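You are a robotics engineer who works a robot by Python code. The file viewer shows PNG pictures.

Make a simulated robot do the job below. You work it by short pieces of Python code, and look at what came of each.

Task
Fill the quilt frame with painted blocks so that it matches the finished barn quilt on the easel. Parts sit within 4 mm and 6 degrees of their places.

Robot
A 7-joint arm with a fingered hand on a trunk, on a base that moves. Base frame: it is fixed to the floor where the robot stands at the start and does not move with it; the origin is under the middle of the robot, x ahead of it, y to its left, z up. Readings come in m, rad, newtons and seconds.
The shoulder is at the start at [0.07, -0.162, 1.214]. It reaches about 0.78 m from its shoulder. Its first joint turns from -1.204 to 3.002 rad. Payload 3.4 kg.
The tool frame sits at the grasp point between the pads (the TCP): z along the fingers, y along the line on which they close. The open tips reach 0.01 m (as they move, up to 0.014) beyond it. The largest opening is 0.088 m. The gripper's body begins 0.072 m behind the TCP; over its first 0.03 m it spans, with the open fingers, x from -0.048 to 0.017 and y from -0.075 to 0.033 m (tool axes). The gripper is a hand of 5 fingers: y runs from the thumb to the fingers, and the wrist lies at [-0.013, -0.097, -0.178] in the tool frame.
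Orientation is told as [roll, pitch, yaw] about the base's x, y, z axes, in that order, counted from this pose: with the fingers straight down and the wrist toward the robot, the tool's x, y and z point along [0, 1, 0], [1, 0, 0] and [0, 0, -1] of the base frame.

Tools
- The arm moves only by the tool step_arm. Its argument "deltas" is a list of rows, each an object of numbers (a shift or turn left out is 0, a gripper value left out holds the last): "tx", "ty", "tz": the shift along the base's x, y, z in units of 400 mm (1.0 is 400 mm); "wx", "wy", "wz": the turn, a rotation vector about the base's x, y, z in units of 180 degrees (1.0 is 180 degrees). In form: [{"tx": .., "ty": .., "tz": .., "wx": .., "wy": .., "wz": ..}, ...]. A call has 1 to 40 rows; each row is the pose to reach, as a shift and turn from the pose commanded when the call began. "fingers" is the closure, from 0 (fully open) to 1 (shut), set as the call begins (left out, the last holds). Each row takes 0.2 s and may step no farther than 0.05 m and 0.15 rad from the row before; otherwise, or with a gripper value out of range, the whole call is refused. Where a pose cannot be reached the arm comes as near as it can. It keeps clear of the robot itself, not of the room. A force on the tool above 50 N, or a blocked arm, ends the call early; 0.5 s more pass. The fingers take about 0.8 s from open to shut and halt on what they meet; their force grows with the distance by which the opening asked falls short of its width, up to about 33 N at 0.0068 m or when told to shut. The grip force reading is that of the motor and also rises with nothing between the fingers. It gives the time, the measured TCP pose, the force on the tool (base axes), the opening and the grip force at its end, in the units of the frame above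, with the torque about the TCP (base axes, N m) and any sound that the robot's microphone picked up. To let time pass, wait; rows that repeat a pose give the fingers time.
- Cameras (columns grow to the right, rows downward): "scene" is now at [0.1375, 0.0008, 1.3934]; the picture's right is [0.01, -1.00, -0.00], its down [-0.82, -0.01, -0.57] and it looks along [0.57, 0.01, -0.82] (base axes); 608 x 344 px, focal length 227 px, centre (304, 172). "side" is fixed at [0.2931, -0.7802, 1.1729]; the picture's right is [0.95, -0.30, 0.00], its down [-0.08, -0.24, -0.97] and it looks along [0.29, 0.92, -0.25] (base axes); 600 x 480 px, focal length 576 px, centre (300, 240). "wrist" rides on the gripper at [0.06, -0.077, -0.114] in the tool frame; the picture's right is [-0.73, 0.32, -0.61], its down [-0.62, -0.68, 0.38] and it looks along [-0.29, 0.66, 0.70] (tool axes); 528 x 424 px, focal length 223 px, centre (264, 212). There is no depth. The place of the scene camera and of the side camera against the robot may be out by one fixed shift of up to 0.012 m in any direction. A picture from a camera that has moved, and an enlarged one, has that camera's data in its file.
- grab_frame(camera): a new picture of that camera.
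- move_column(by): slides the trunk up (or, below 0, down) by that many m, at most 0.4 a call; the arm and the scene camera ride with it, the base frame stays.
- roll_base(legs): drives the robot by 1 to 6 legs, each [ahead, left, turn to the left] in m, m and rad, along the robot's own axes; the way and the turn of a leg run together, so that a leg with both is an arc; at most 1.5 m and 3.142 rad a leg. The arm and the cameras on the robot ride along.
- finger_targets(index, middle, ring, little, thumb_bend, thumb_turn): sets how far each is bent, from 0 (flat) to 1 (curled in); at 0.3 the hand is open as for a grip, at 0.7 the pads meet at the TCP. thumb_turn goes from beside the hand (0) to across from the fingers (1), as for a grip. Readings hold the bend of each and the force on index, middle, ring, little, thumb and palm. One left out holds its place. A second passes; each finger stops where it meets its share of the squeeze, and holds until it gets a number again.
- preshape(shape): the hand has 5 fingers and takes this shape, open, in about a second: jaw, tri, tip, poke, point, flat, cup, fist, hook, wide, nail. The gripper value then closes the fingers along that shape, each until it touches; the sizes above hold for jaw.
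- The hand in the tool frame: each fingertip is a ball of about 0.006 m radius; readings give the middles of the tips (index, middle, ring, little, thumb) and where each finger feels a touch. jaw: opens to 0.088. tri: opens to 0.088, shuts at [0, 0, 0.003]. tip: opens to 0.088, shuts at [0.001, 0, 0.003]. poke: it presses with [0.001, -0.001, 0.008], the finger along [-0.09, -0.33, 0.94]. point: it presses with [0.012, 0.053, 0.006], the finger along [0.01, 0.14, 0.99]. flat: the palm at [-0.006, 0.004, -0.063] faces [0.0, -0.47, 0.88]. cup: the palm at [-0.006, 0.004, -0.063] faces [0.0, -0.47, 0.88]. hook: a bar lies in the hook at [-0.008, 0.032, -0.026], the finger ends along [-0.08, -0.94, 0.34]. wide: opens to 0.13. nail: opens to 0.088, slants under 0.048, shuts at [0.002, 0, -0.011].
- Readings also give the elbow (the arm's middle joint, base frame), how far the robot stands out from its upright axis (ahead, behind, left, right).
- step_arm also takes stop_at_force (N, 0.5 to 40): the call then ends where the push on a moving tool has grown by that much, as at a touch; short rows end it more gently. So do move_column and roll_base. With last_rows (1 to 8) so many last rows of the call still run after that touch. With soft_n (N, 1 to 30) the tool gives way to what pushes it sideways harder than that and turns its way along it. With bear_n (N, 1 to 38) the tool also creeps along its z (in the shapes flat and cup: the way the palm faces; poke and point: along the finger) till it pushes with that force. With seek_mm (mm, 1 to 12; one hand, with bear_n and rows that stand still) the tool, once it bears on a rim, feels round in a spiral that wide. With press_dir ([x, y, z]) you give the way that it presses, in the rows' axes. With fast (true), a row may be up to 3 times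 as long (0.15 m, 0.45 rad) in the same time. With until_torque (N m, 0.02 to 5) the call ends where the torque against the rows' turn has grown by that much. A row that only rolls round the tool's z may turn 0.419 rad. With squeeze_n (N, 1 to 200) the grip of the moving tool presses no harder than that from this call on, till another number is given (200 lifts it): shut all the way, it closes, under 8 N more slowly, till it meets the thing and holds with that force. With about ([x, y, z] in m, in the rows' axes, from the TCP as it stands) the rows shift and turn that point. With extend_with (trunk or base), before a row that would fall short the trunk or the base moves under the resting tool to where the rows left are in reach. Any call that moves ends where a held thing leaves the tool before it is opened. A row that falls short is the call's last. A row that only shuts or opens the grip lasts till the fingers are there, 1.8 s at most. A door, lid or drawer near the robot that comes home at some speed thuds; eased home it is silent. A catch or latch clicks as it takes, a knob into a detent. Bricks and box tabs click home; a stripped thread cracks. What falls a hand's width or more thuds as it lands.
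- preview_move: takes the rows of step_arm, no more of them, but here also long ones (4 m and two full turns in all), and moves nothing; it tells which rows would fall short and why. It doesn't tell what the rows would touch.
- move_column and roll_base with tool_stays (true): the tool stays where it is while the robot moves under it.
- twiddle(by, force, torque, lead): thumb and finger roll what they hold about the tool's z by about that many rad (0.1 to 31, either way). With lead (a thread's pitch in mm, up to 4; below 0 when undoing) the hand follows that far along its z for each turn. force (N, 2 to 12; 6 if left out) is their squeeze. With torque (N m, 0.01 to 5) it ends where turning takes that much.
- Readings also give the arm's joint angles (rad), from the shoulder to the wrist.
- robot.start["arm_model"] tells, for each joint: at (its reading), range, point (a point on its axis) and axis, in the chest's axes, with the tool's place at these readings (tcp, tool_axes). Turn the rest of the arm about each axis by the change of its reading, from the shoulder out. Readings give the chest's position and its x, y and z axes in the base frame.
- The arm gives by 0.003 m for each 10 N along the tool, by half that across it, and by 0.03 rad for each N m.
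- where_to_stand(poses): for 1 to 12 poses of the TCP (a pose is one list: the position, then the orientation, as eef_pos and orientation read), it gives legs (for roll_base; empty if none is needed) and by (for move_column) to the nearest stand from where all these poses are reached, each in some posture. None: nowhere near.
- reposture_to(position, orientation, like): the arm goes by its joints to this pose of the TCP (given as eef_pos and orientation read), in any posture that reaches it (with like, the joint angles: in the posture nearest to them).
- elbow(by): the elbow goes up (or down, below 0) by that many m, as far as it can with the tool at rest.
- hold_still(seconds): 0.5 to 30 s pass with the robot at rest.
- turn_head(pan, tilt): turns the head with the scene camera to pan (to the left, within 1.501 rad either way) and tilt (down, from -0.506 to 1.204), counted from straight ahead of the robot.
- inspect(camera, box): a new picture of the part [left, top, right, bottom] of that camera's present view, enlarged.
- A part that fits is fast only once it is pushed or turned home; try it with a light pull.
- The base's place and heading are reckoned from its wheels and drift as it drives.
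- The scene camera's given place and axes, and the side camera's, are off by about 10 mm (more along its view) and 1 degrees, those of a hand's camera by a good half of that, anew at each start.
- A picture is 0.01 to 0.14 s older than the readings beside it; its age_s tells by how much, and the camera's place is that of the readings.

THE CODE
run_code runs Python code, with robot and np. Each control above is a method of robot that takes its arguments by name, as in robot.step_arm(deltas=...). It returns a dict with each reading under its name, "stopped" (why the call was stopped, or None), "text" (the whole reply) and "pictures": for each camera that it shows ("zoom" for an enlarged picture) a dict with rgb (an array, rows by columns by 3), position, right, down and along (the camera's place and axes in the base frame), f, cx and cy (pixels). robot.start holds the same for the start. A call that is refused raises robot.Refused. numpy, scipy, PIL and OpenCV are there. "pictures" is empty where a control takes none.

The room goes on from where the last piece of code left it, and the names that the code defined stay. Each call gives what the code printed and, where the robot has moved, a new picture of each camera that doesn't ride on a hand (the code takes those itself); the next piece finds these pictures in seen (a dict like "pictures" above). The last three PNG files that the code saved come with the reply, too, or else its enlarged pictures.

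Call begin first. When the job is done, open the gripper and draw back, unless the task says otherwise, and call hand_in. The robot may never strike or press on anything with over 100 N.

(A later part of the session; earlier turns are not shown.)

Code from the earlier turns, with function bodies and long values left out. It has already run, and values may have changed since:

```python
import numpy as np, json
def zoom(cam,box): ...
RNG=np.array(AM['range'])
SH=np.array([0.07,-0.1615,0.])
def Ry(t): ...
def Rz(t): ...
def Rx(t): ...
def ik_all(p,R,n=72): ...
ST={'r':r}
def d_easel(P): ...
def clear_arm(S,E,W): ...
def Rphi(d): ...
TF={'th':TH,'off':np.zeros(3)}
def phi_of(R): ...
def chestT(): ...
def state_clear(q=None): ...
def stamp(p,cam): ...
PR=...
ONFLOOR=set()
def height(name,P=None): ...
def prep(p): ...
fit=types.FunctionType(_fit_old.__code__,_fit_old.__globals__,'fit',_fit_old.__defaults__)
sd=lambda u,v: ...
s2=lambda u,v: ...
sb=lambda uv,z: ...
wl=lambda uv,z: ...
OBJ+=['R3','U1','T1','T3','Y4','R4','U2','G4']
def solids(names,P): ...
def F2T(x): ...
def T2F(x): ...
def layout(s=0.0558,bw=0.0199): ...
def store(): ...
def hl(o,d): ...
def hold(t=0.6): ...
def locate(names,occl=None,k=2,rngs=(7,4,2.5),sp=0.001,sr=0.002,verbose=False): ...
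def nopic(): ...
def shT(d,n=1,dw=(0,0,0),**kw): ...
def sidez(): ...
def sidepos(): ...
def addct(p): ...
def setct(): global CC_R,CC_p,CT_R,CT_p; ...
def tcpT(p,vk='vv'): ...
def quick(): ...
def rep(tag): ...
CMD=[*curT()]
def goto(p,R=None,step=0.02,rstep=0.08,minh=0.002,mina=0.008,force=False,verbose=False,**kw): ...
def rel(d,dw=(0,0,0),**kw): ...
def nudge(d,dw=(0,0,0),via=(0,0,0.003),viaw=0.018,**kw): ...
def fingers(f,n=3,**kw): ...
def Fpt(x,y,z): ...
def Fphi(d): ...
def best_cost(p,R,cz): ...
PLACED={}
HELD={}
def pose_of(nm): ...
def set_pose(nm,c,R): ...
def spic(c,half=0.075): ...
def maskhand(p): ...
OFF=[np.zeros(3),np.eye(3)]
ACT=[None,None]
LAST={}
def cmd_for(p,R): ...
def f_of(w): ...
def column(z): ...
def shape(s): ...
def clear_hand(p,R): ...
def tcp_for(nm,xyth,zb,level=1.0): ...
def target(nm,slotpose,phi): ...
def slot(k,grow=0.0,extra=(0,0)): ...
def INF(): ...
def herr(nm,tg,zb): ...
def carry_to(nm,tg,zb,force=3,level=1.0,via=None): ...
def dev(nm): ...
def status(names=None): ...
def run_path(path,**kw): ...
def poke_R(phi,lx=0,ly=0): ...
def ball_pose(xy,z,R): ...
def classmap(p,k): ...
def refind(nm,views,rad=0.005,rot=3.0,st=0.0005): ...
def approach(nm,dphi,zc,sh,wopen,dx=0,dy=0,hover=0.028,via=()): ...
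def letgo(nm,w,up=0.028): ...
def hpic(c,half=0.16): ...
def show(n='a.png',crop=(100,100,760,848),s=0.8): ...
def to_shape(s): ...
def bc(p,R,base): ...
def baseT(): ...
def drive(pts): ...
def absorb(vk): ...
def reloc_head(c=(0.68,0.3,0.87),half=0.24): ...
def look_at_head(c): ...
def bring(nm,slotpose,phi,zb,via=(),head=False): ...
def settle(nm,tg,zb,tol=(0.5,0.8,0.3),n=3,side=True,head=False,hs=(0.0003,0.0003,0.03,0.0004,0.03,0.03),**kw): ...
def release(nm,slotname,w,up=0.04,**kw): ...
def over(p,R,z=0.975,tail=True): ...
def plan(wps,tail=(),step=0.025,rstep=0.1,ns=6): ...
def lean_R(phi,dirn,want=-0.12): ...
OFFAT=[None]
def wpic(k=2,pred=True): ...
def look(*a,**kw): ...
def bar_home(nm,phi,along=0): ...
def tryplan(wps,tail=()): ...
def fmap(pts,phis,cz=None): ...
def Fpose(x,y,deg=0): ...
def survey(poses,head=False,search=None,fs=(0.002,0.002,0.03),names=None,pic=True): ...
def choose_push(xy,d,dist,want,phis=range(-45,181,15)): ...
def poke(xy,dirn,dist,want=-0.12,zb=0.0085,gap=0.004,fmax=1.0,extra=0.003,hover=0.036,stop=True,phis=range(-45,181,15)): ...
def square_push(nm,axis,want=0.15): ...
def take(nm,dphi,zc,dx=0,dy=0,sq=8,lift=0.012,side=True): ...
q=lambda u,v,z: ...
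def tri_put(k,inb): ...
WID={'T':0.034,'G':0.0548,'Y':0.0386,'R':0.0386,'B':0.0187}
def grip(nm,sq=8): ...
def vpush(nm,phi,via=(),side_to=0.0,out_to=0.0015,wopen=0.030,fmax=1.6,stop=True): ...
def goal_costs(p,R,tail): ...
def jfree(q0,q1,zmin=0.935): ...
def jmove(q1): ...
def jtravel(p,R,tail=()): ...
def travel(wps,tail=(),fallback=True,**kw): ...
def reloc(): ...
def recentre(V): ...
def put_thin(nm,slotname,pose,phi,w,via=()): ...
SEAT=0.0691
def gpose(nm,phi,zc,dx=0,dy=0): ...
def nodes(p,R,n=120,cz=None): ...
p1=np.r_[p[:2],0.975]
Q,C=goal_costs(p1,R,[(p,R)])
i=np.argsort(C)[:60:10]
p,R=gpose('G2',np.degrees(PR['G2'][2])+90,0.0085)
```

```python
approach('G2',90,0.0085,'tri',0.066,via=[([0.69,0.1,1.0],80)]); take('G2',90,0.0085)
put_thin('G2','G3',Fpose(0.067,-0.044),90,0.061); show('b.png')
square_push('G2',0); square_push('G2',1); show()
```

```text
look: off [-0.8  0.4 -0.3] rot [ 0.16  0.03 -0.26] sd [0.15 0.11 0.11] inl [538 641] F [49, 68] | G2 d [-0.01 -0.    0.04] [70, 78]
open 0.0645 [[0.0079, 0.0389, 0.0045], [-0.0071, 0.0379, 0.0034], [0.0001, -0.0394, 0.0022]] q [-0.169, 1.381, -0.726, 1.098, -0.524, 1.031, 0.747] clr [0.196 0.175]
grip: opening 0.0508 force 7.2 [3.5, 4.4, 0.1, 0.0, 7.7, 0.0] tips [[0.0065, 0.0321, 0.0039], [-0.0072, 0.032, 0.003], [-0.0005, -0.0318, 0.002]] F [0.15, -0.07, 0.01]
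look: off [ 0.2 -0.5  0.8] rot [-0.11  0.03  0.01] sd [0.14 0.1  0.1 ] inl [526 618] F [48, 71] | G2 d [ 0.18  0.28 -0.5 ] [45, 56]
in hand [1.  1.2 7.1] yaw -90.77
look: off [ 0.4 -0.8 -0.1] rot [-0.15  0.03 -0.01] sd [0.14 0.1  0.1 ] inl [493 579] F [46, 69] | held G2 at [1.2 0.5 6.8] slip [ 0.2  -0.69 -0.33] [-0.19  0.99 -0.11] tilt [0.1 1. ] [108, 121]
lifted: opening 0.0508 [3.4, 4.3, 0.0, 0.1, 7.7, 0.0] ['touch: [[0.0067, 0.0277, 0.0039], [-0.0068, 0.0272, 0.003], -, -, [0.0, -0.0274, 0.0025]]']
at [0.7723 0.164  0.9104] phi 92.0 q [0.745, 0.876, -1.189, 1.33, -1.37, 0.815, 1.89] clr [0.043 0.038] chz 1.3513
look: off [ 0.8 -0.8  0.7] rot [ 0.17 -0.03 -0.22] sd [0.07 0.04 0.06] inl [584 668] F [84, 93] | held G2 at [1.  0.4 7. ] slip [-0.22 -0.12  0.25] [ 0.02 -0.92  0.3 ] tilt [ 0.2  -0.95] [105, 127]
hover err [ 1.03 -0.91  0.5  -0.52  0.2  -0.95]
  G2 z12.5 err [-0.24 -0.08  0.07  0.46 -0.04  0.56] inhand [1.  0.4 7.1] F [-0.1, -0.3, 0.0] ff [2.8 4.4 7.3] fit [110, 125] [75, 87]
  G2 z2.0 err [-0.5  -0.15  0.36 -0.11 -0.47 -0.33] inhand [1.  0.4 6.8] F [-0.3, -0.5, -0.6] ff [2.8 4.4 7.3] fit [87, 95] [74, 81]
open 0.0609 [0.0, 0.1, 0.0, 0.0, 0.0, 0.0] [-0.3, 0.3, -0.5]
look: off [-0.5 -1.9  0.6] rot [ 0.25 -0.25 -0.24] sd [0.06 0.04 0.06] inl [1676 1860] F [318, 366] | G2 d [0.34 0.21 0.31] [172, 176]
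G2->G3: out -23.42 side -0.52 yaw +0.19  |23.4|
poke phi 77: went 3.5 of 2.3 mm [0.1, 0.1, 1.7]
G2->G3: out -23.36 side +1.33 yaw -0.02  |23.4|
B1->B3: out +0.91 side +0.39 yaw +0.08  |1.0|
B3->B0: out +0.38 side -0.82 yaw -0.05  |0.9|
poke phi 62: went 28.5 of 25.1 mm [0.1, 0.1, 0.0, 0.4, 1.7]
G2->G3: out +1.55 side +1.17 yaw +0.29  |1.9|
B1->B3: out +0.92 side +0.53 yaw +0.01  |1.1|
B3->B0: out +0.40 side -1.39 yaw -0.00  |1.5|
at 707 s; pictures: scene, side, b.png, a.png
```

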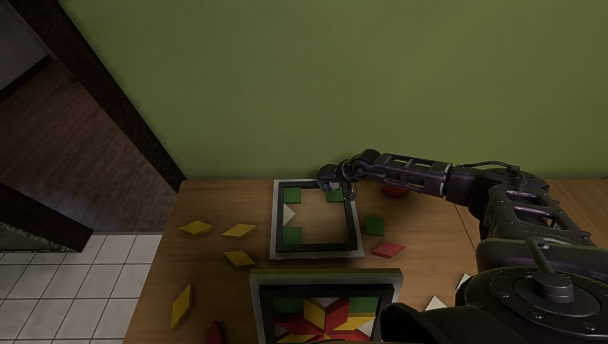

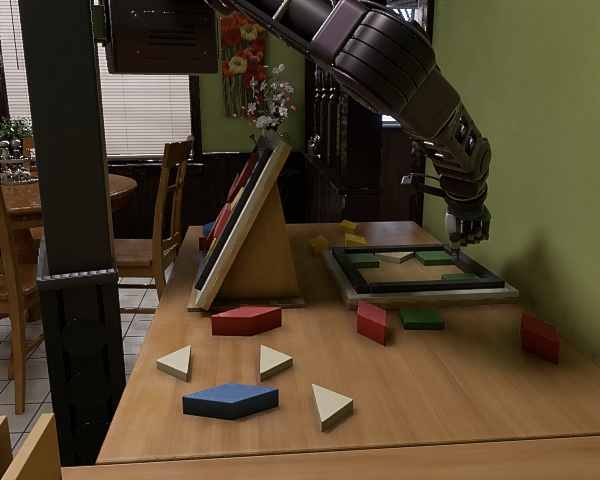

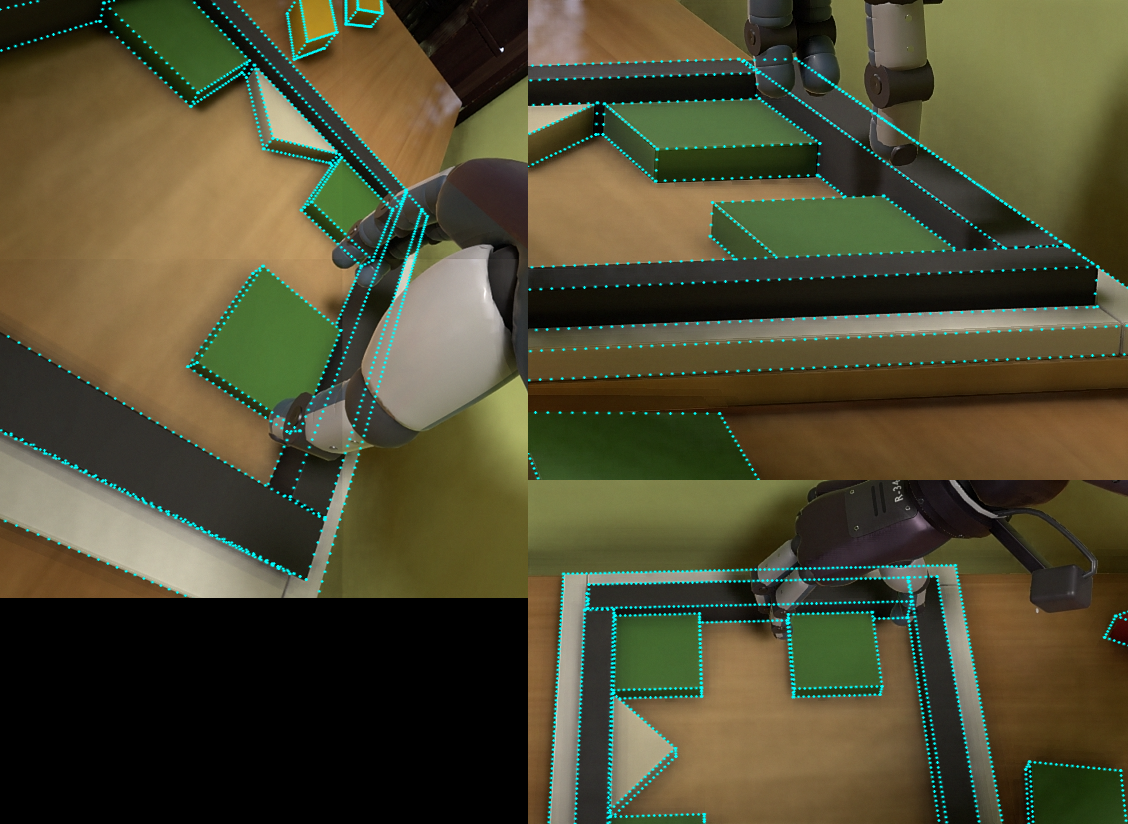

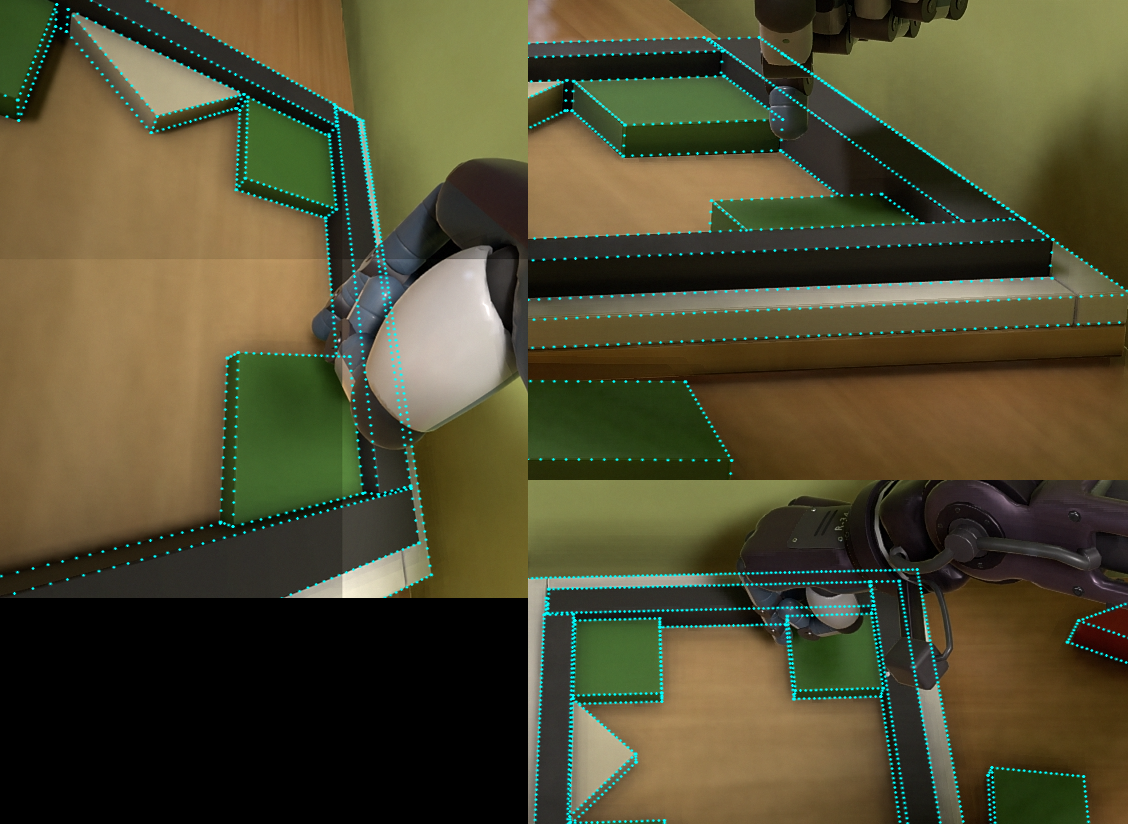

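```python
approach('G1',0,0.0085,'tri',0.064,via=[([0.71,0.1,1.0],30)]); take('G1',0,0.0085)
put_thin('G1','G2',Fpose(-0.067,-0.044),90,0.061)
square_push('G1',0); square_push('G1',1); show()
```

```text
joint route [[0.64, 1.42, -1.5, 2.3, 0.11, -1.14, 1.79]]
look: off [ 0.   0.9 -0.6] rot [-0.07 -0.06 -0.16] sd [0.07 0.03 0.17] inl [602 653] F [166, 181] | G1 d [ 0.11 -0.63  0.06] [75, 76]
open 0.0632 [[0.0067, 0.0381, 0.0045], [-0.007, 0.0365, 0.0031], [-0.0004, -0.038, 0.0025]] q [0.471, 1.253, -1.477, 2.051, -0.054, -1.063, 1.883] clr [0.04  0.035]
grip: opening 0.0505 force 7.3 [3.3, 4.1, 0.0, 0.0, 8.2, 0.0] tips [[0.0071, 0.0322, 0.0036], [-0.0071, 0.0316, 0.0029], [-0.0005, -0.0307, 0.0032]] F [0.21, -0.34, 0.63]
look: off [1.1 0.1 0.4] rot [-0.27 -0.02 -0.32] sd [0.06 0.03 0.14] inl [499 671] F [174, 177] | G1 d [ 2.51 -0.92 -0.28] [50, 55]
in hand [0.3 1.3 7. ] yaw -0.13
look: off [0.5 0.3 0. ] rot [-0.13 -0.12 -0.38] sd [0.07 0.03 0.14] inl [532 636] F [161, 179] | held G1 at [1.  0.7 5.8] slip [ 0.66 -0.64 -1.22] [-0.25  1.22  0.1 ] tilt [ 1.32 -0.48] [110, 124]
lifted: opening 0.0505 [3.3, 4.1, 0.1, 0.1, 7.5, 0.0] ['touch: [[0.0073, 0.0272, 0.0032], [-0.0077, 0.0277, 0.0031], -, -, [-0.001, -0.0267, 0.0033]]']
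at [0.6366 0.1604 0.9094] phi 91.6 q [0.508, 1.117, -1.253, 1.899, 1.34, -0.539, -0.77] clr [0.044 0.086] chz 1.3537
look: off [ 0.6 -0.3  0.6] rot [ 0.33  0.14 -0.13] sd [0.05 0.04 0.08] inl [646 730] F [175, 192] | held G1 at [1.  1.  6.2] slip [0.01 0.28 0.4 ] [-0.64 -0.22  0.13] tilt [ 0.99 -0.06] [106, 120]
hover err [ 0.58  0.02  0.2  -0.23  0.99 -0.06]
  G1 z12.5 err [ 0.12  0.07 -0.28  0.6  -0.38  0.03] inhand [1.  1.  6.2] F [0.2, 1.0, 0.9] ff [3.3 4.1 7.4] fit [91, 110] [163, 179]
  G1 z2.0 err [-0.47 -0.68  0.69  0.1  -0.73  0.34] inhand [1.1 0.9 5.9] F [-0.6, -0.2, -1.0] ff [3.4 4.1 7.4] fit [55, 58] [155, 174]
open 0.0603 [0.0, 0.0, 0.1, 0.0, 0.1, 0.1] [-0.9, 0.3, 0.3]
look: off [-0.2 -1.1 -0. ] rot [ 0.24  0.2  -0.31] sd [0.05 0.04 0.08] inl [1766 1991] F [497, 563] | G1 d [ 0.31 -0.13 -0.22] [90, 109]
G1->G2: out -0.18 side -22.56 yaw -0.12  |22.6|
poke phi 92: went 3.1 of 1.9 mm [0.2, 0.4, 1.6]
G1->G2: out +1.75 side -22.92 yaw +0.09  |23.0|
B2->B2: out +0.88 side +0.05 yaw +0.03  |0.9|
B1->B3: out +0.94 side +0.48 yaw +0.14  |1.1|
poke phi 122: went 23.7 of 24.7 mm [1.7]
G1->G2: out +1.72 side +0.34 yaw +0.08  |1.8|
B2->B2: out +0.97 side +0.18 yaw +0.02  |1.0|
B1->B3: out +0.94 side +0.38 yaw -0.08  |1.0|
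at 760 s; pictures: scene, side, a.png
```

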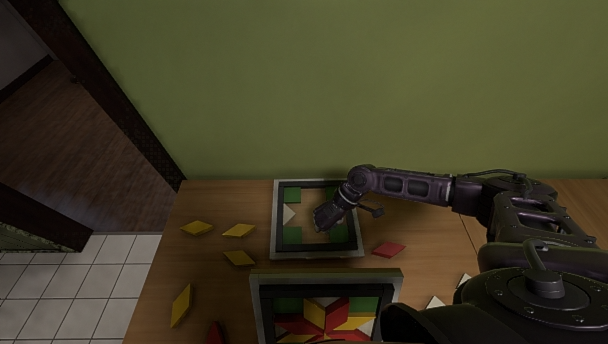

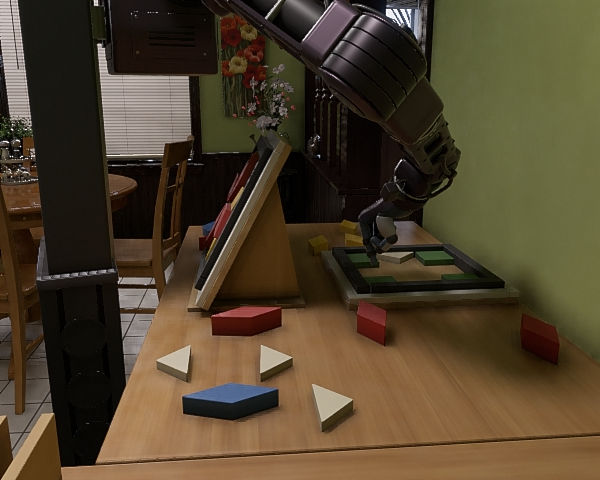

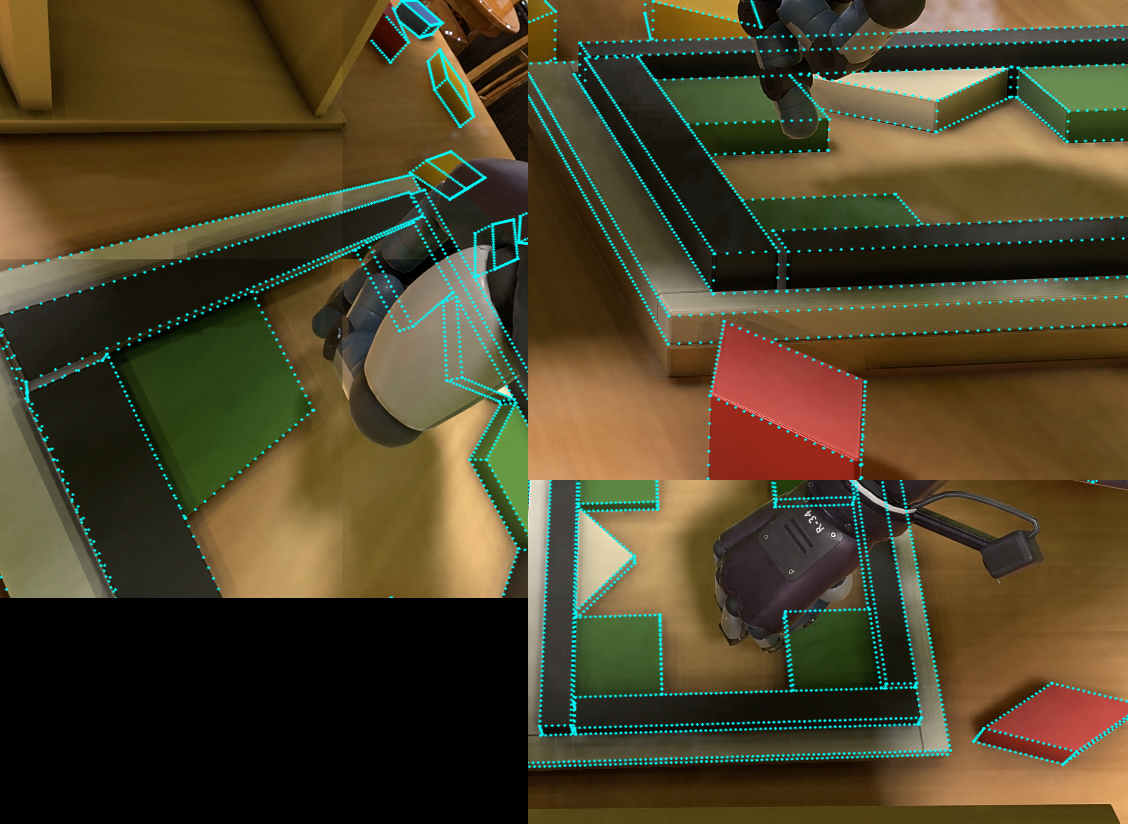

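```python
x=T2F(PR['G1']); poke(x[:2]+[0,0.0274],[0,-1],SEAT+x[1],0.15,fmax=2.2); look(free=['G1'],side=True,head=True,search=(0.002,0.8),show=False); status(['G1'])
approach('T3',0,0.0085,'tri',0.046,via=[([0.62,0.0,1.0],140),([0.5,-0.1,1.0],175)]); take('T3',0,0.0085,sq=5,dx=-0.0003); show('b.png')
put_thin('T3','T0',slot('T0',0,(-0.098,0)),180,0.042,via=[([0.5,-0.1,1.0],182),([0.63,0.02,1.0],182)]); show()
```

```text
poke phi 122: went 4.8 of 1.4 mm [0.1, 0.8, 0.2, 0.7, 2.6]
G1->G2: out +1.59 side +1.72 yaw +0.05  |2.3|
POOR FIT look: off [ 3.6 -0.6  1.1] rot [ 0.1   0.2  -0.06] sd [0.44 0.38 0.54] inl [130 198] F None | T3 d [ 1.97 -0.27 -0.16] [51, 54]
open 0.0445 [[0.0073, 0.0284, 0.0027], [-0.0074, 0.0284, 0.0026], [-0.0005, -0.0294, 0.0015]] q [-0.761, 1.491, -0.716, 2.128, 1.134, -0.815, -2.281] clr [0.099 0.094]
Traceback (most recent call last):
  File "code95", line 3, in <module>
    approach('T3',0,0.0085,'tri',0.046,via=[([0.62,0.0,1.0],140),([0.5,-0.1,1.0],175)]); take('T3',0,0.0085,sq=5,dx=-0.0003); show('b.png')
                                                                                         ~~~~^^^^^^^^^^^^^^^^^^^^^^^^^^^^^^^
  File "code76", line 8, in take
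    assert not LAST['bad']
           ^^^^^^^^^^^^^^^
AssertionError
at 780 s; pictures: scene, side, 1584_zoom.png, 1585_zoom.png, 1586_zoom.png
```

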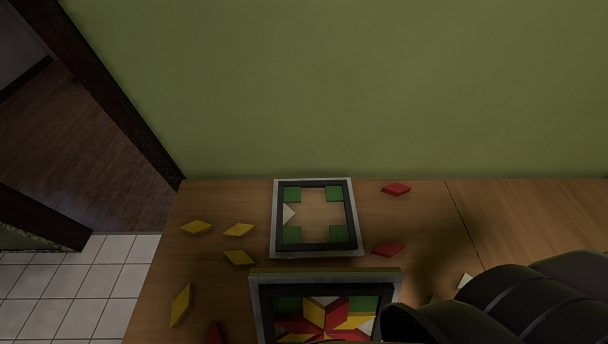

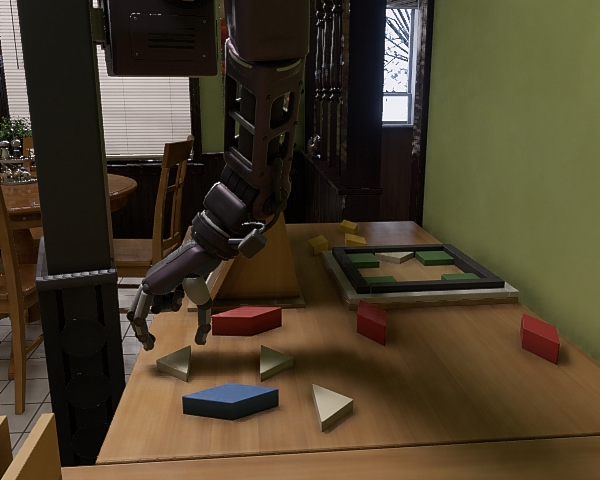

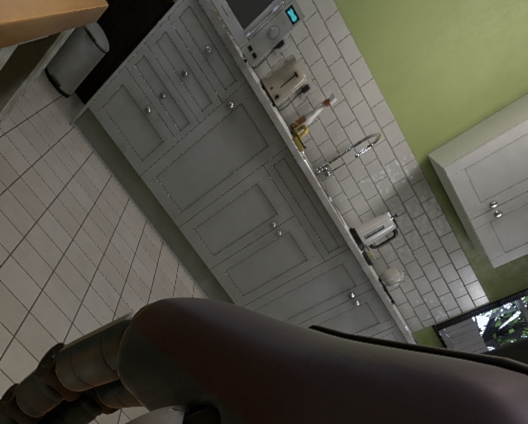

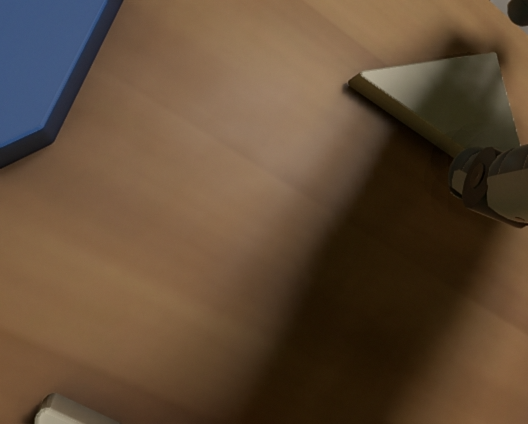

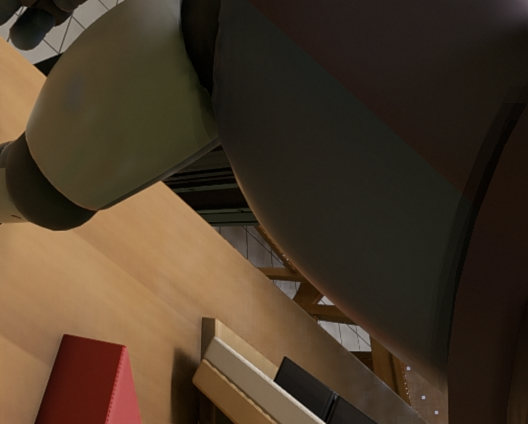

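```python
p=wpic(pred=False); PR['vv']=np.zeros(6); s=stamp(zoom('side',[140,280,380,450]),'side'); prep(s); maskhand(s); s2_=spic([0.4,-0.05,0.87],0.08)
fr=['T3','T1','U1','R3','T2']; V=[(p,'vv'),(s,None),(s2_,None)]
for k in fr: print(k,refind(k,V,0.003,3))
res=fit(V,OBJ,{'vv':None,**{k:None for k in fr}},rngs=(6,4,3,2),prior={'vv':(0,[0.001]*3+[0.0015]*3),**{k:(PR[k].copy(),[0.002,0.002,0.04]) for k in fr}}); print(PR['vv']*1000,res['st'])
look(free=['T3'],side=True); show()
```

```text
T3 [-0.002  -0.0015  0.    ]
T1 [-0.0005 -0.001   0.    ]
U1 [-0.001  -0.0005  0.0349]
R3 [ 0.     -0.001   0.0524]
T2 [ 0.     -0.0005  0.    ]
fit: n 931 good 866 inl 799 rms 0.43
[ 0.4824  2.2399  0.4217 -0.0334  0.0992 -0.8979] {'R3': [174, 226], 'U1': [185, 239], 'T1': [118, 130], 'T3': [173, 182], 'F': [39, 40], 'B1': [8, 8], 'B2': [15, 16], 'R2': [25, 25], 'G1': [4, 4], 'T2': [58, 61]}
POOR FIT look: off [ 0.9 -2.4  1.8] rot [ 0.03  0.21 -0.06] sd [0.43 0.4  0.55] inl [274 428] F None | T3 d [ 0.17 -0.06  0.11] [93, 131]
at 780 s; pictures: a.png
```

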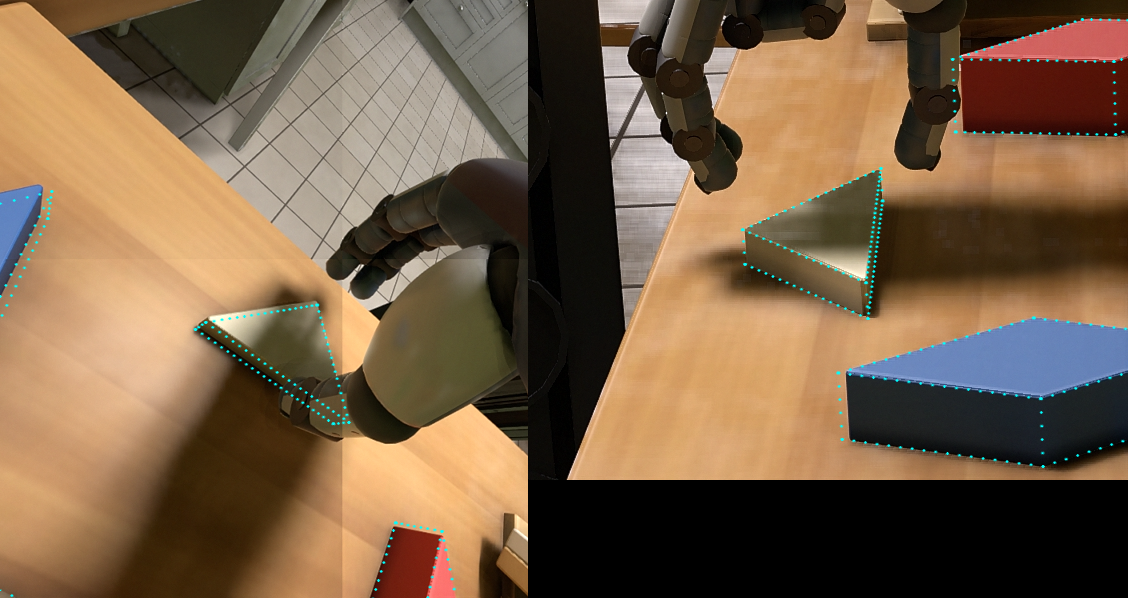

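```python
def edges(name,V):
    if name=='F': return [(b+i,b+(i+1)%4) for b in (0,4,8,12) for i in range(4)]
    n=len(V)//2; sk={'T':(1,2),'Y':(0,2),'R':(0,2),'U':(0,2)}.get(name[0],())
    return [(i,(i+1)%n) for i in range(n)]+[(n+i,n+(i+1)%n) for i in range(n)]+[(i,n+i) for i in range(n) if i not in sk]
OFFAT[0]=None
look(static=['T3','T1','R3','U1'],sp=0.001); print(LAST['res']['st'])
look(static=['T1','R3','U1'],free=['T3'],search=None); show('b.png')
```

```text
POOR FIT look: off [ 2.2 -1.7  1.8] rot [ 0.02  0.24 -0.03] sd [0.39 0.37 0.5 ] inl [ 85 184] F None
{'T3': [34, 52], 'T1': [0, 11], 'R3': [29, 33], 'U1': [22, 88]}
POOR FIT look: off [ 0.9 -2.3  2. ] rot [ 0.03  0.22 -0.07] sd [0.43 0.41 0.55] inl [ 69 173] F None | T3 d [ 0.17  0.34 -0.35] [21, 51]
at 780 s; pictures: b.png
```

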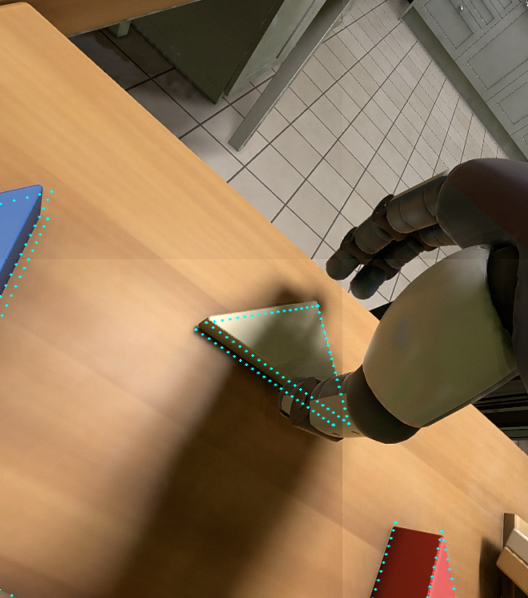

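```python
def look_self(nm,search=(0.005,4)):
    p=wpic(pred=False); a,Ra=tcpT(p,None); p['position']=np.array(p['position'])+Rz(TF['th'])@(CMD[0]+OFF[0]-a); PR['vv']=np.zeros(6)
    a,Ra=tcpT(p); ACT[:]=[a,Ra]; OFF[1]=Ra@CMD[1].T; V=[(p,'vv')]; old=PR[nm].copy()
    if nm in HELD:
        c,R=HELD[nm]; set_pose(nm,a+Ra@c,Ra@R)
        res=fit(V,[nm],{nm:None},occl=OBJ,rngs=(5,3,2),prior={nm:(PR[nm].copy(),(0.0007,0.0007,0.03,0.0004,0.03,0.03))},verbose=False)
        c2,R2=pose_of(nm); HELD[nm]=(Ra.T@(c2-a),Ra.T@R2); msg=f"held at {np.round(HELD[nm][0]*1000,1)} tilt {np.round(np.degrees(PR[nm][4:]),2)}"
    else:
        refind(nm,V,*search); res=fit(V,[nm],{nm:None},occl=OBJ,rngs=(4,2.5,2),prior={nm:(PR[nm].copy(),(0.002,0.002,0.04))},verbose=False); msg=f"d {np.round((PR[nm]-old)*[1000,1000,57.3],2)}"
    st=res['st'].get(nm,[0,1]); LAST.update(p=p,res=res,s=None,h=None,bad=st[0]<0.7*st[1]); OFFAT[0]=None; print('self',nm,msg,st,'BAD' if LAST['bad'] else '')
def approach(nm,dphi,zc,sh,wopen,dx=0,dy=0,hover=0.028,via=()):
    if CMD[0][2]<0.97 and (ST['r']['shape']!=sh or np.linalg.norm(CMD[0][:2]-PR[nm][:2])>0.06): goto(np.r_[CMD[0][:2],0.985])
    shape(sh); fingers(f_of(wopen))
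    p,R=gpose(nm,np.degrees(PR[nm][2])+dphi,zc,dx,dy)
    if CMD[0][2]>0.96: travel(list(via)+[(np.r_[min(p[0],0.77),p[1],0.975],R)],tail=[(p+[0,0,hover+0.02],R),(p,R)],verbose=False); goto(p+[0,0,hover+0.02],R)
    goto(p+[0,0,hover],R); OFF[0]=np.array([0,0,0.0003]); look_self(nm)
    print('open',ST['r']['opening'],'q',ST['r']['joint angles'],'clr',np.round(state_clear(),3))
def grip(nm,sq=8):
    w=WID[nm[0]]; r=fingers(f_of(w-0.012),n=5,squeeze_n=sq); r=hold(0.5)
    print('grip: opening',r['opening'],'force',r['finger_force'],r['finger forces'],'F',r.get('mean force'))
    if r['finger forces'][4]<0.4*sq: raise RuntimeError('grip failed')
    look_self(nm,(0.004,4)); c,R=pose_of(nm); a,Ra=ACT; HELD[nm]=(Ra.T@(c-a),Ra.T@R); ONFLOOR.discard(nm); set_pose(nm,c,R)
    print('in hand',np.round(HELD[nm][0]*1000,1),'yaw %.2f'%(np.degrees(PR[nm][2])-phi_of(Ra)))
def take(nm,dphi,zc,dx=0,dy=0,sq=8,lift=0.012,side=True):
    assert not LAST['bad']
    p,R=cmd_for(*gpose(nm,np.degrees(PR[nm][2])+dphi,zc,dx,dy)); thin=nm[0] in 'GT'
    goto(p+[0,0,0.016],R,step=0.01,stop_at_force=3); r=goto(p+[0,0,0.0024 if thin else 0],R,step=0.004,stop_at_force=2.5)
    if r['stopped'] or max(r['finger forces'])>0.6: print('touched on the way down',r['finger forces'],r['text'].split('touch')[-1][:120]); raise RuntimeError('touch')
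    if thin:
        for i in range(2):
            r=rel([0,0,-0.0012],stop_at_force=2.5)
            if r['stopped'] or max(r['finger forces'])>0.3: print('table felt at step',i,r['finger forces']); break
    grip(nm,sq)
    r=rel([0,0,lift],step=0.004); look_self(nm); print('lifted: opening',r['opening'],r['finger forces'],[l for l in r['text'].split('\n') if l.startswith('touch')])
OFF[0]=np.array([0,0,0.0003]); look_self('T3'); show('b.png')
take('T3',0,0.0085,sq=5,dx=-0.0003); show()
```

```text
self T3 d [-1.64  0.03  0.26] [51, 52] 
STOPPED: stopped in row 1: the force on the tool changed by as much as was asked; the commanded pose now lies on the ro
table felt at step 1 [1.1, 0.1, 0.1, 0.0, 0.3, 0.1]
grip: opening 0.0322 force 5.0 [2.7, 1.9, 0.0, 0.1, 3.4, 0.0] F [0.0, 0.17, 1.0]
self T3 d [-0.97  0.49 -0.93] [31, 32] 
in hand [ 0.  -2.7  6.5] yaw -1.13
self T3 held at [ 0.1 -2.8  6.5] tilt [ 0.44 -0.15] [31, 32] 
lifted: opening 0.0321 [2.1, 1.9, 0.0, 0.0, 3.4, 0.1] ['touch: [[0.0036, 0.0191, 0.0032], [-0.0047, 0.0185, 0.0028], -, -, [0.0, -0.0166, 0.0024]]']
at 787 s; pictures: scene, side, b.png, a.png
```

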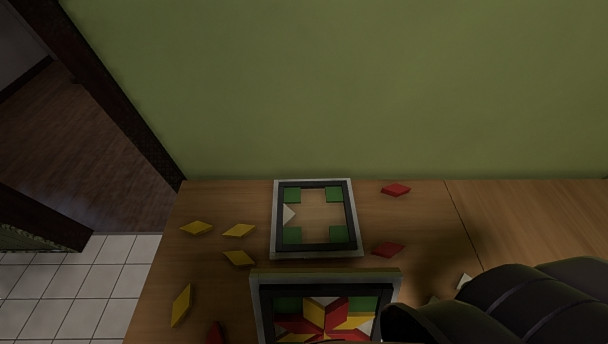

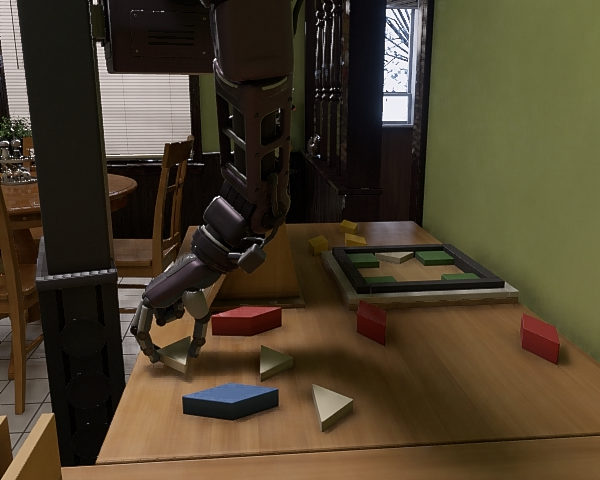

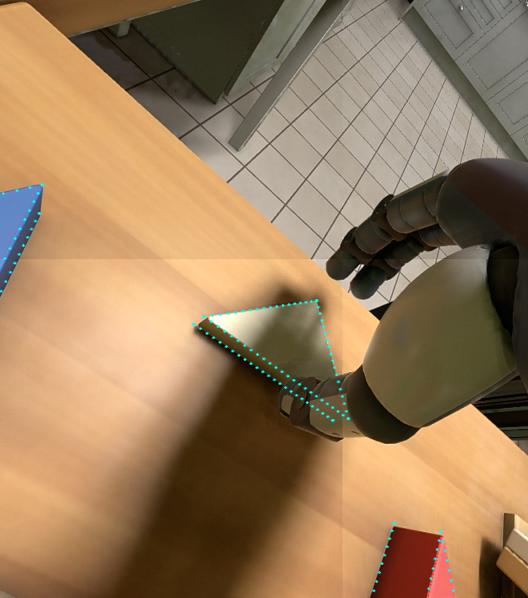

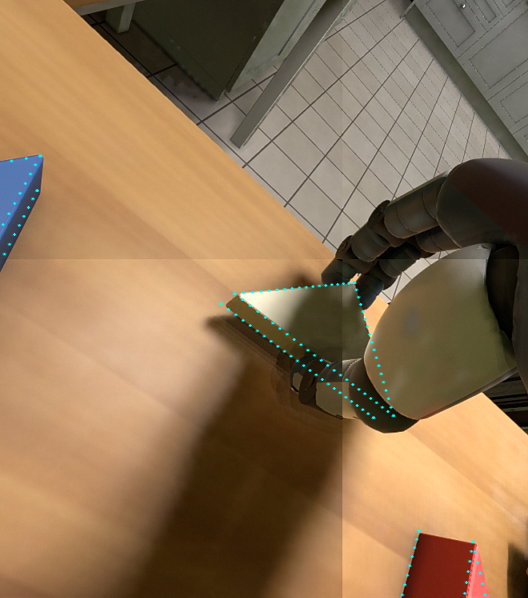

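```python
import inspect as _i
names=[k for k,v in globals().items() if callable(v) and getattr(v,'__module__',None) in (None,'__main__',globals().get('__name__')) and not k.startswith('_')]
print(names)
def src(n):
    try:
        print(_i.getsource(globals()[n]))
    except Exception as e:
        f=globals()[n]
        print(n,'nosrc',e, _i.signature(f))
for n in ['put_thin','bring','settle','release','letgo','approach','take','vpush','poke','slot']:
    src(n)
print(PLACED)
print({k:np.round(v,4).tolist() if not isinstance(v,dict) else v for k,v in PR.items()})
```

```text
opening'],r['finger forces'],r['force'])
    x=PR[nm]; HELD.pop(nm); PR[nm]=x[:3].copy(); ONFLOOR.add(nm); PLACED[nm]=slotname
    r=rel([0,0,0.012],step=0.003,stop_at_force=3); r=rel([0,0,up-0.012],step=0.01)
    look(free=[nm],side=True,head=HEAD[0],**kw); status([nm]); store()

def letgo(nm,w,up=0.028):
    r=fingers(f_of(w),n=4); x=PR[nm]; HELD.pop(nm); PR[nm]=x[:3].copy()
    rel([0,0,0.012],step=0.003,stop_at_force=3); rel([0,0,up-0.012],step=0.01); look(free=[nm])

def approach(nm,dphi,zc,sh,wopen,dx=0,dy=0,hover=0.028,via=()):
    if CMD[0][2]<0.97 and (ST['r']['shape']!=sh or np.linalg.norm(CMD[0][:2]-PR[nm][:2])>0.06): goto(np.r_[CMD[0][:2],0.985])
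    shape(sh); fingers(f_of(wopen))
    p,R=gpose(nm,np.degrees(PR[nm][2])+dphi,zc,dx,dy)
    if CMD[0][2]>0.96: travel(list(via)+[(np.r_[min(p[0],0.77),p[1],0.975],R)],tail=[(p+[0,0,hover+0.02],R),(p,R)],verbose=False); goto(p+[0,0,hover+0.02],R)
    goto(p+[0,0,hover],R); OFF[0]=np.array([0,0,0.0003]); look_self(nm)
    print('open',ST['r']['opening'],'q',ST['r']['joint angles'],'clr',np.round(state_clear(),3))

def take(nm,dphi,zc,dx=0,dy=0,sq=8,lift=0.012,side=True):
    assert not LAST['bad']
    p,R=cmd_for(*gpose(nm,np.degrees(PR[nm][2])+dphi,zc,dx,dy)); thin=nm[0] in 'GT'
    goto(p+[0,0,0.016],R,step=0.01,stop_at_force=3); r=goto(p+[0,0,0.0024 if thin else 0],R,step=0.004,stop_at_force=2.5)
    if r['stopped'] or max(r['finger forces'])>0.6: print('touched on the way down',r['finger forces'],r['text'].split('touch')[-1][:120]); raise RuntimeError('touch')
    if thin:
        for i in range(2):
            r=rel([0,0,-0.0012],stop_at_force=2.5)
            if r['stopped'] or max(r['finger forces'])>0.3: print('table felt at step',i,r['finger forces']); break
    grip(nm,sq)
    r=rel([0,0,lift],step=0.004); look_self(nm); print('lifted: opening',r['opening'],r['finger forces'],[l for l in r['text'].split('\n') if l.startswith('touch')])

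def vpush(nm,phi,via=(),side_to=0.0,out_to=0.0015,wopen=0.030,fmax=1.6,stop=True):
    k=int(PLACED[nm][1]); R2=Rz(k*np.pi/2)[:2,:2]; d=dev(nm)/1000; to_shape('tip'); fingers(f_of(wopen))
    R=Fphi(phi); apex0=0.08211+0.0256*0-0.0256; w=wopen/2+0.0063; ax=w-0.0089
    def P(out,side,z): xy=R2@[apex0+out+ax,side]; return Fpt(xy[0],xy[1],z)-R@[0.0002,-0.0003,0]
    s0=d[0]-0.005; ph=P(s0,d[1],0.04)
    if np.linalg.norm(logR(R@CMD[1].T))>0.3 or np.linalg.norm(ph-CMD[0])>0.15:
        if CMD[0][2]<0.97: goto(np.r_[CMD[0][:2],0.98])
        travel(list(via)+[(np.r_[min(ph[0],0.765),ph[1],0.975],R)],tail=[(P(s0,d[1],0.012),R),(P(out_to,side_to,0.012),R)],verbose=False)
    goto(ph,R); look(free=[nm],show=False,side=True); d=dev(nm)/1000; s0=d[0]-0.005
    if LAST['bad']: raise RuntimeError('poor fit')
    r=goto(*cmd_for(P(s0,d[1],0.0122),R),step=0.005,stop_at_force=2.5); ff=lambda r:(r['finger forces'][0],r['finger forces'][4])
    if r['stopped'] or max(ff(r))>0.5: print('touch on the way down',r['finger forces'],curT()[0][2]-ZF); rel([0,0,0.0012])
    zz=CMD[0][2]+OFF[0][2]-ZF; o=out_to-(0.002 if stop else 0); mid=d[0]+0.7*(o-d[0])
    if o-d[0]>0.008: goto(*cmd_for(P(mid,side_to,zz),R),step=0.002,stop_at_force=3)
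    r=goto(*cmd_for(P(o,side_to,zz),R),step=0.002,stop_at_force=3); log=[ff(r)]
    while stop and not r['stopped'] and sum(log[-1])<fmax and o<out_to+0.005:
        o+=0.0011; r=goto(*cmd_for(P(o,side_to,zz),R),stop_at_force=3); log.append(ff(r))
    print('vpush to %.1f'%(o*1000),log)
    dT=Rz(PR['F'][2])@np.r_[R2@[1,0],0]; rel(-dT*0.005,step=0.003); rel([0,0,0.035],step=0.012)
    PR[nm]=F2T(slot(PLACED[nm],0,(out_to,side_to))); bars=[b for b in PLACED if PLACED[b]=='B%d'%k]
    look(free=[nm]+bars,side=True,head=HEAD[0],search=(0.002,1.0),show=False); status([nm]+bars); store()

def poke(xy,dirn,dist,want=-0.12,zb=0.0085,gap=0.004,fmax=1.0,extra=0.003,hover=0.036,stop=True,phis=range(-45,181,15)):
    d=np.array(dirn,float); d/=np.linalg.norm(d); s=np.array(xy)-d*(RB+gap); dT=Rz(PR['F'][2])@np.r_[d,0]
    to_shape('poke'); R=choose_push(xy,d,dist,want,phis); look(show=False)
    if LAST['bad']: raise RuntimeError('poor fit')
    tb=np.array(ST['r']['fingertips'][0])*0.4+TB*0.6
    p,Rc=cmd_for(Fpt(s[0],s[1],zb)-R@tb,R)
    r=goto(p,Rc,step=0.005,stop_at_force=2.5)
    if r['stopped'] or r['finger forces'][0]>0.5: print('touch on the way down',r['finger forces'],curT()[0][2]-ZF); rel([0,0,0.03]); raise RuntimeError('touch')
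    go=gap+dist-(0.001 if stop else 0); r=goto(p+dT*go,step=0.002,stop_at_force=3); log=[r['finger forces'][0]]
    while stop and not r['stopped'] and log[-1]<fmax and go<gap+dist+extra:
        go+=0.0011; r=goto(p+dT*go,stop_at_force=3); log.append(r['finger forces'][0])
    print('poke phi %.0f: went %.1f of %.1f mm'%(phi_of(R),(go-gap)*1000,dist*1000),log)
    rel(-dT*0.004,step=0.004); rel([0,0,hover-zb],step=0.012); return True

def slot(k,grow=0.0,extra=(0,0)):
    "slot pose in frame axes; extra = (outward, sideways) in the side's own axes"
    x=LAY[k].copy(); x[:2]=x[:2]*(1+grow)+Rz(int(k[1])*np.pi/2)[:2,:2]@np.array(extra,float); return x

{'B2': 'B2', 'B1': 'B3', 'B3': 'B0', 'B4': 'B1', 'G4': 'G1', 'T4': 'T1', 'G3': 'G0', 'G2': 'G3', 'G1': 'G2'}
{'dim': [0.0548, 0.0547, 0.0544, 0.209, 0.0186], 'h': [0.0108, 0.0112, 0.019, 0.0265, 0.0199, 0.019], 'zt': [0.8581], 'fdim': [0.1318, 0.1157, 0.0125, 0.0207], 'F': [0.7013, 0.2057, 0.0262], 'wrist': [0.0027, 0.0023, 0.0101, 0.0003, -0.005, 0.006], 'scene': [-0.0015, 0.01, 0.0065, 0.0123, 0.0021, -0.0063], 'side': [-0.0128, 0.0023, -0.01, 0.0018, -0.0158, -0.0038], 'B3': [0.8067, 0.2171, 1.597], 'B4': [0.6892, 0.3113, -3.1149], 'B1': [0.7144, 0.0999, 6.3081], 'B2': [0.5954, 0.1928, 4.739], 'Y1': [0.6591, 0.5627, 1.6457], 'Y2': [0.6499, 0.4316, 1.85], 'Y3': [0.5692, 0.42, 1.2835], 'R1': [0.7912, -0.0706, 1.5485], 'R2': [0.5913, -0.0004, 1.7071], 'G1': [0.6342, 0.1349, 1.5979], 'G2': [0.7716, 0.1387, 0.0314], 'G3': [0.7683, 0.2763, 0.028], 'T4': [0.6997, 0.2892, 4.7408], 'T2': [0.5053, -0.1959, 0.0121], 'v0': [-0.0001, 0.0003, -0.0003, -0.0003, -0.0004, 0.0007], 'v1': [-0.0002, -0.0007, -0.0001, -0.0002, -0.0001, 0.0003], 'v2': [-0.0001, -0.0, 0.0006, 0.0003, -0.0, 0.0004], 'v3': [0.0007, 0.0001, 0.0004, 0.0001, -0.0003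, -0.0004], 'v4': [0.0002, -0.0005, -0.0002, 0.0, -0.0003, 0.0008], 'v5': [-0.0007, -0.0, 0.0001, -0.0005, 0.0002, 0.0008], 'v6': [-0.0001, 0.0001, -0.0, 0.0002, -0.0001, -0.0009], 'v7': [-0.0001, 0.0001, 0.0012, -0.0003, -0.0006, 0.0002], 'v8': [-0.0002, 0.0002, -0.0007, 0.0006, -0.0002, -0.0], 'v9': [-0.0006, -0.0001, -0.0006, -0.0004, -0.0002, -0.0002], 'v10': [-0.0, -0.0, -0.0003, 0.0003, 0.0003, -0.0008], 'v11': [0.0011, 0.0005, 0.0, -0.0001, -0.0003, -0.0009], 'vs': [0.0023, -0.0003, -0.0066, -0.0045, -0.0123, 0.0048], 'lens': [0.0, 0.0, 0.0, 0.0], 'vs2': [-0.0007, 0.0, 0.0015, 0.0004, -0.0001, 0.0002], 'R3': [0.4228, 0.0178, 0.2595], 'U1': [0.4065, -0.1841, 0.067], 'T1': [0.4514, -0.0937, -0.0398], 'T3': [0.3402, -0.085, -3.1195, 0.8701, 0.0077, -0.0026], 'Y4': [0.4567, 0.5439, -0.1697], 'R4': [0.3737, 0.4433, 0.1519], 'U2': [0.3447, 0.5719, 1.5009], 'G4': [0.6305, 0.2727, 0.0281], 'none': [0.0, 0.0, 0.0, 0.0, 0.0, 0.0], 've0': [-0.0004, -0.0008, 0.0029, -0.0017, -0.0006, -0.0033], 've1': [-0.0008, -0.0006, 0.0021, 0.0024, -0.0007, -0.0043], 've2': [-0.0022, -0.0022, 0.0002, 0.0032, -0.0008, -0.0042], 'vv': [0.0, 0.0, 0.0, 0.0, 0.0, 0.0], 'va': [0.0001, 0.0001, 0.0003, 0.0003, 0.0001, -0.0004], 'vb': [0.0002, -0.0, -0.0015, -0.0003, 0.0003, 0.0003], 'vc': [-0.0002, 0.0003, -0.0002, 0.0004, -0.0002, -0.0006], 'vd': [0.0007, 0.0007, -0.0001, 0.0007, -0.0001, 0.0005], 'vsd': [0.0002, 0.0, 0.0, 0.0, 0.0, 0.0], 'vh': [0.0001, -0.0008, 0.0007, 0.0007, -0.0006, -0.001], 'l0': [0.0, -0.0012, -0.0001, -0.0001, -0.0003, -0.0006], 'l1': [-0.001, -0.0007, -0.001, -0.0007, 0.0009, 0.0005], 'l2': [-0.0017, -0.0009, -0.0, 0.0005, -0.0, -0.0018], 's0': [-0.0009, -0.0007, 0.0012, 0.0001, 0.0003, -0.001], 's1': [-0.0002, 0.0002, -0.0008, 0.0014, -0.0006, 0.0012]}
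at 787 s; pictures: none, as the robot has not moved
```

```python
put_thin('T3','T0',slot('T0',0,(-0.098,0)),180,0.042,via=[([0.5,-0.1,1.0],182),([0.63,0.02,1.0],182)])
show('a.png')
```

```text
joint route [[0.72, 1.88, -1.37, 2.41, 1.36, -1.31, -2.53], [1.4, 0.59, -2.02, 1.41, 2.11, -1.36, -2.27]]
at [0.6817 0.2058 0.9094] phi -177.5 q [1.258, 0.487, -2.07, 1.19, 2.121, -1.276, -2.405] clr [0.041 0.036] chz 1.3571
look: off [ 0.5 -0.7  0.1] rot [ 0.1   0.   -0.04] sd [0.05 0.03 0.06] inl [581 712] F [82, 83] | held T3 at [ 0.4 -2.8  7.6] slip [0.33 0.03 1.05] [0.51 0.81 0.49] tilt [-0.7  -0.52] [63, 78]
hover err [ 0.51 -0.96 -0.96 -0.55 -0.7  -0.52]
  T3 z9.0 err [-0.06 -0.66  0.61 -0.09 -0.32  0.51] inhand [ 0.5 -2.8  7.6] F [-0.3, 0.3, 0.0] ff [2.7 2.4 4.2] fit [70, 79] [32, 32]
  T3 z2.0 err [ 0.13 -0.16 -0.38 -0.06  0.34 -0.13] inhand [ 0.6 -2.8  7.6] F [0.1, 0.7, -0.3] ff [2.6 2.3 4.2] fit [68, 79] [32, 32]
open 0.0403 [0.0, 0.0, 0.0, 0.0, 0.0, 0.1] [-1.1, -0.1, 0.1]
look: off [ 1.1 -1.9  0.5] rot [ 0.09 -0.02 -0.18] sd [0.06 0.04 0.06] inl [1833 2124] F [276, 318] | T3 d [0.45 0.19 1.14] [117, 145]
T3->T0: out -97.42 side +0.01 yaw +1.07  |97.4|
at 806 s; pictures: scene, side, a.png
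```

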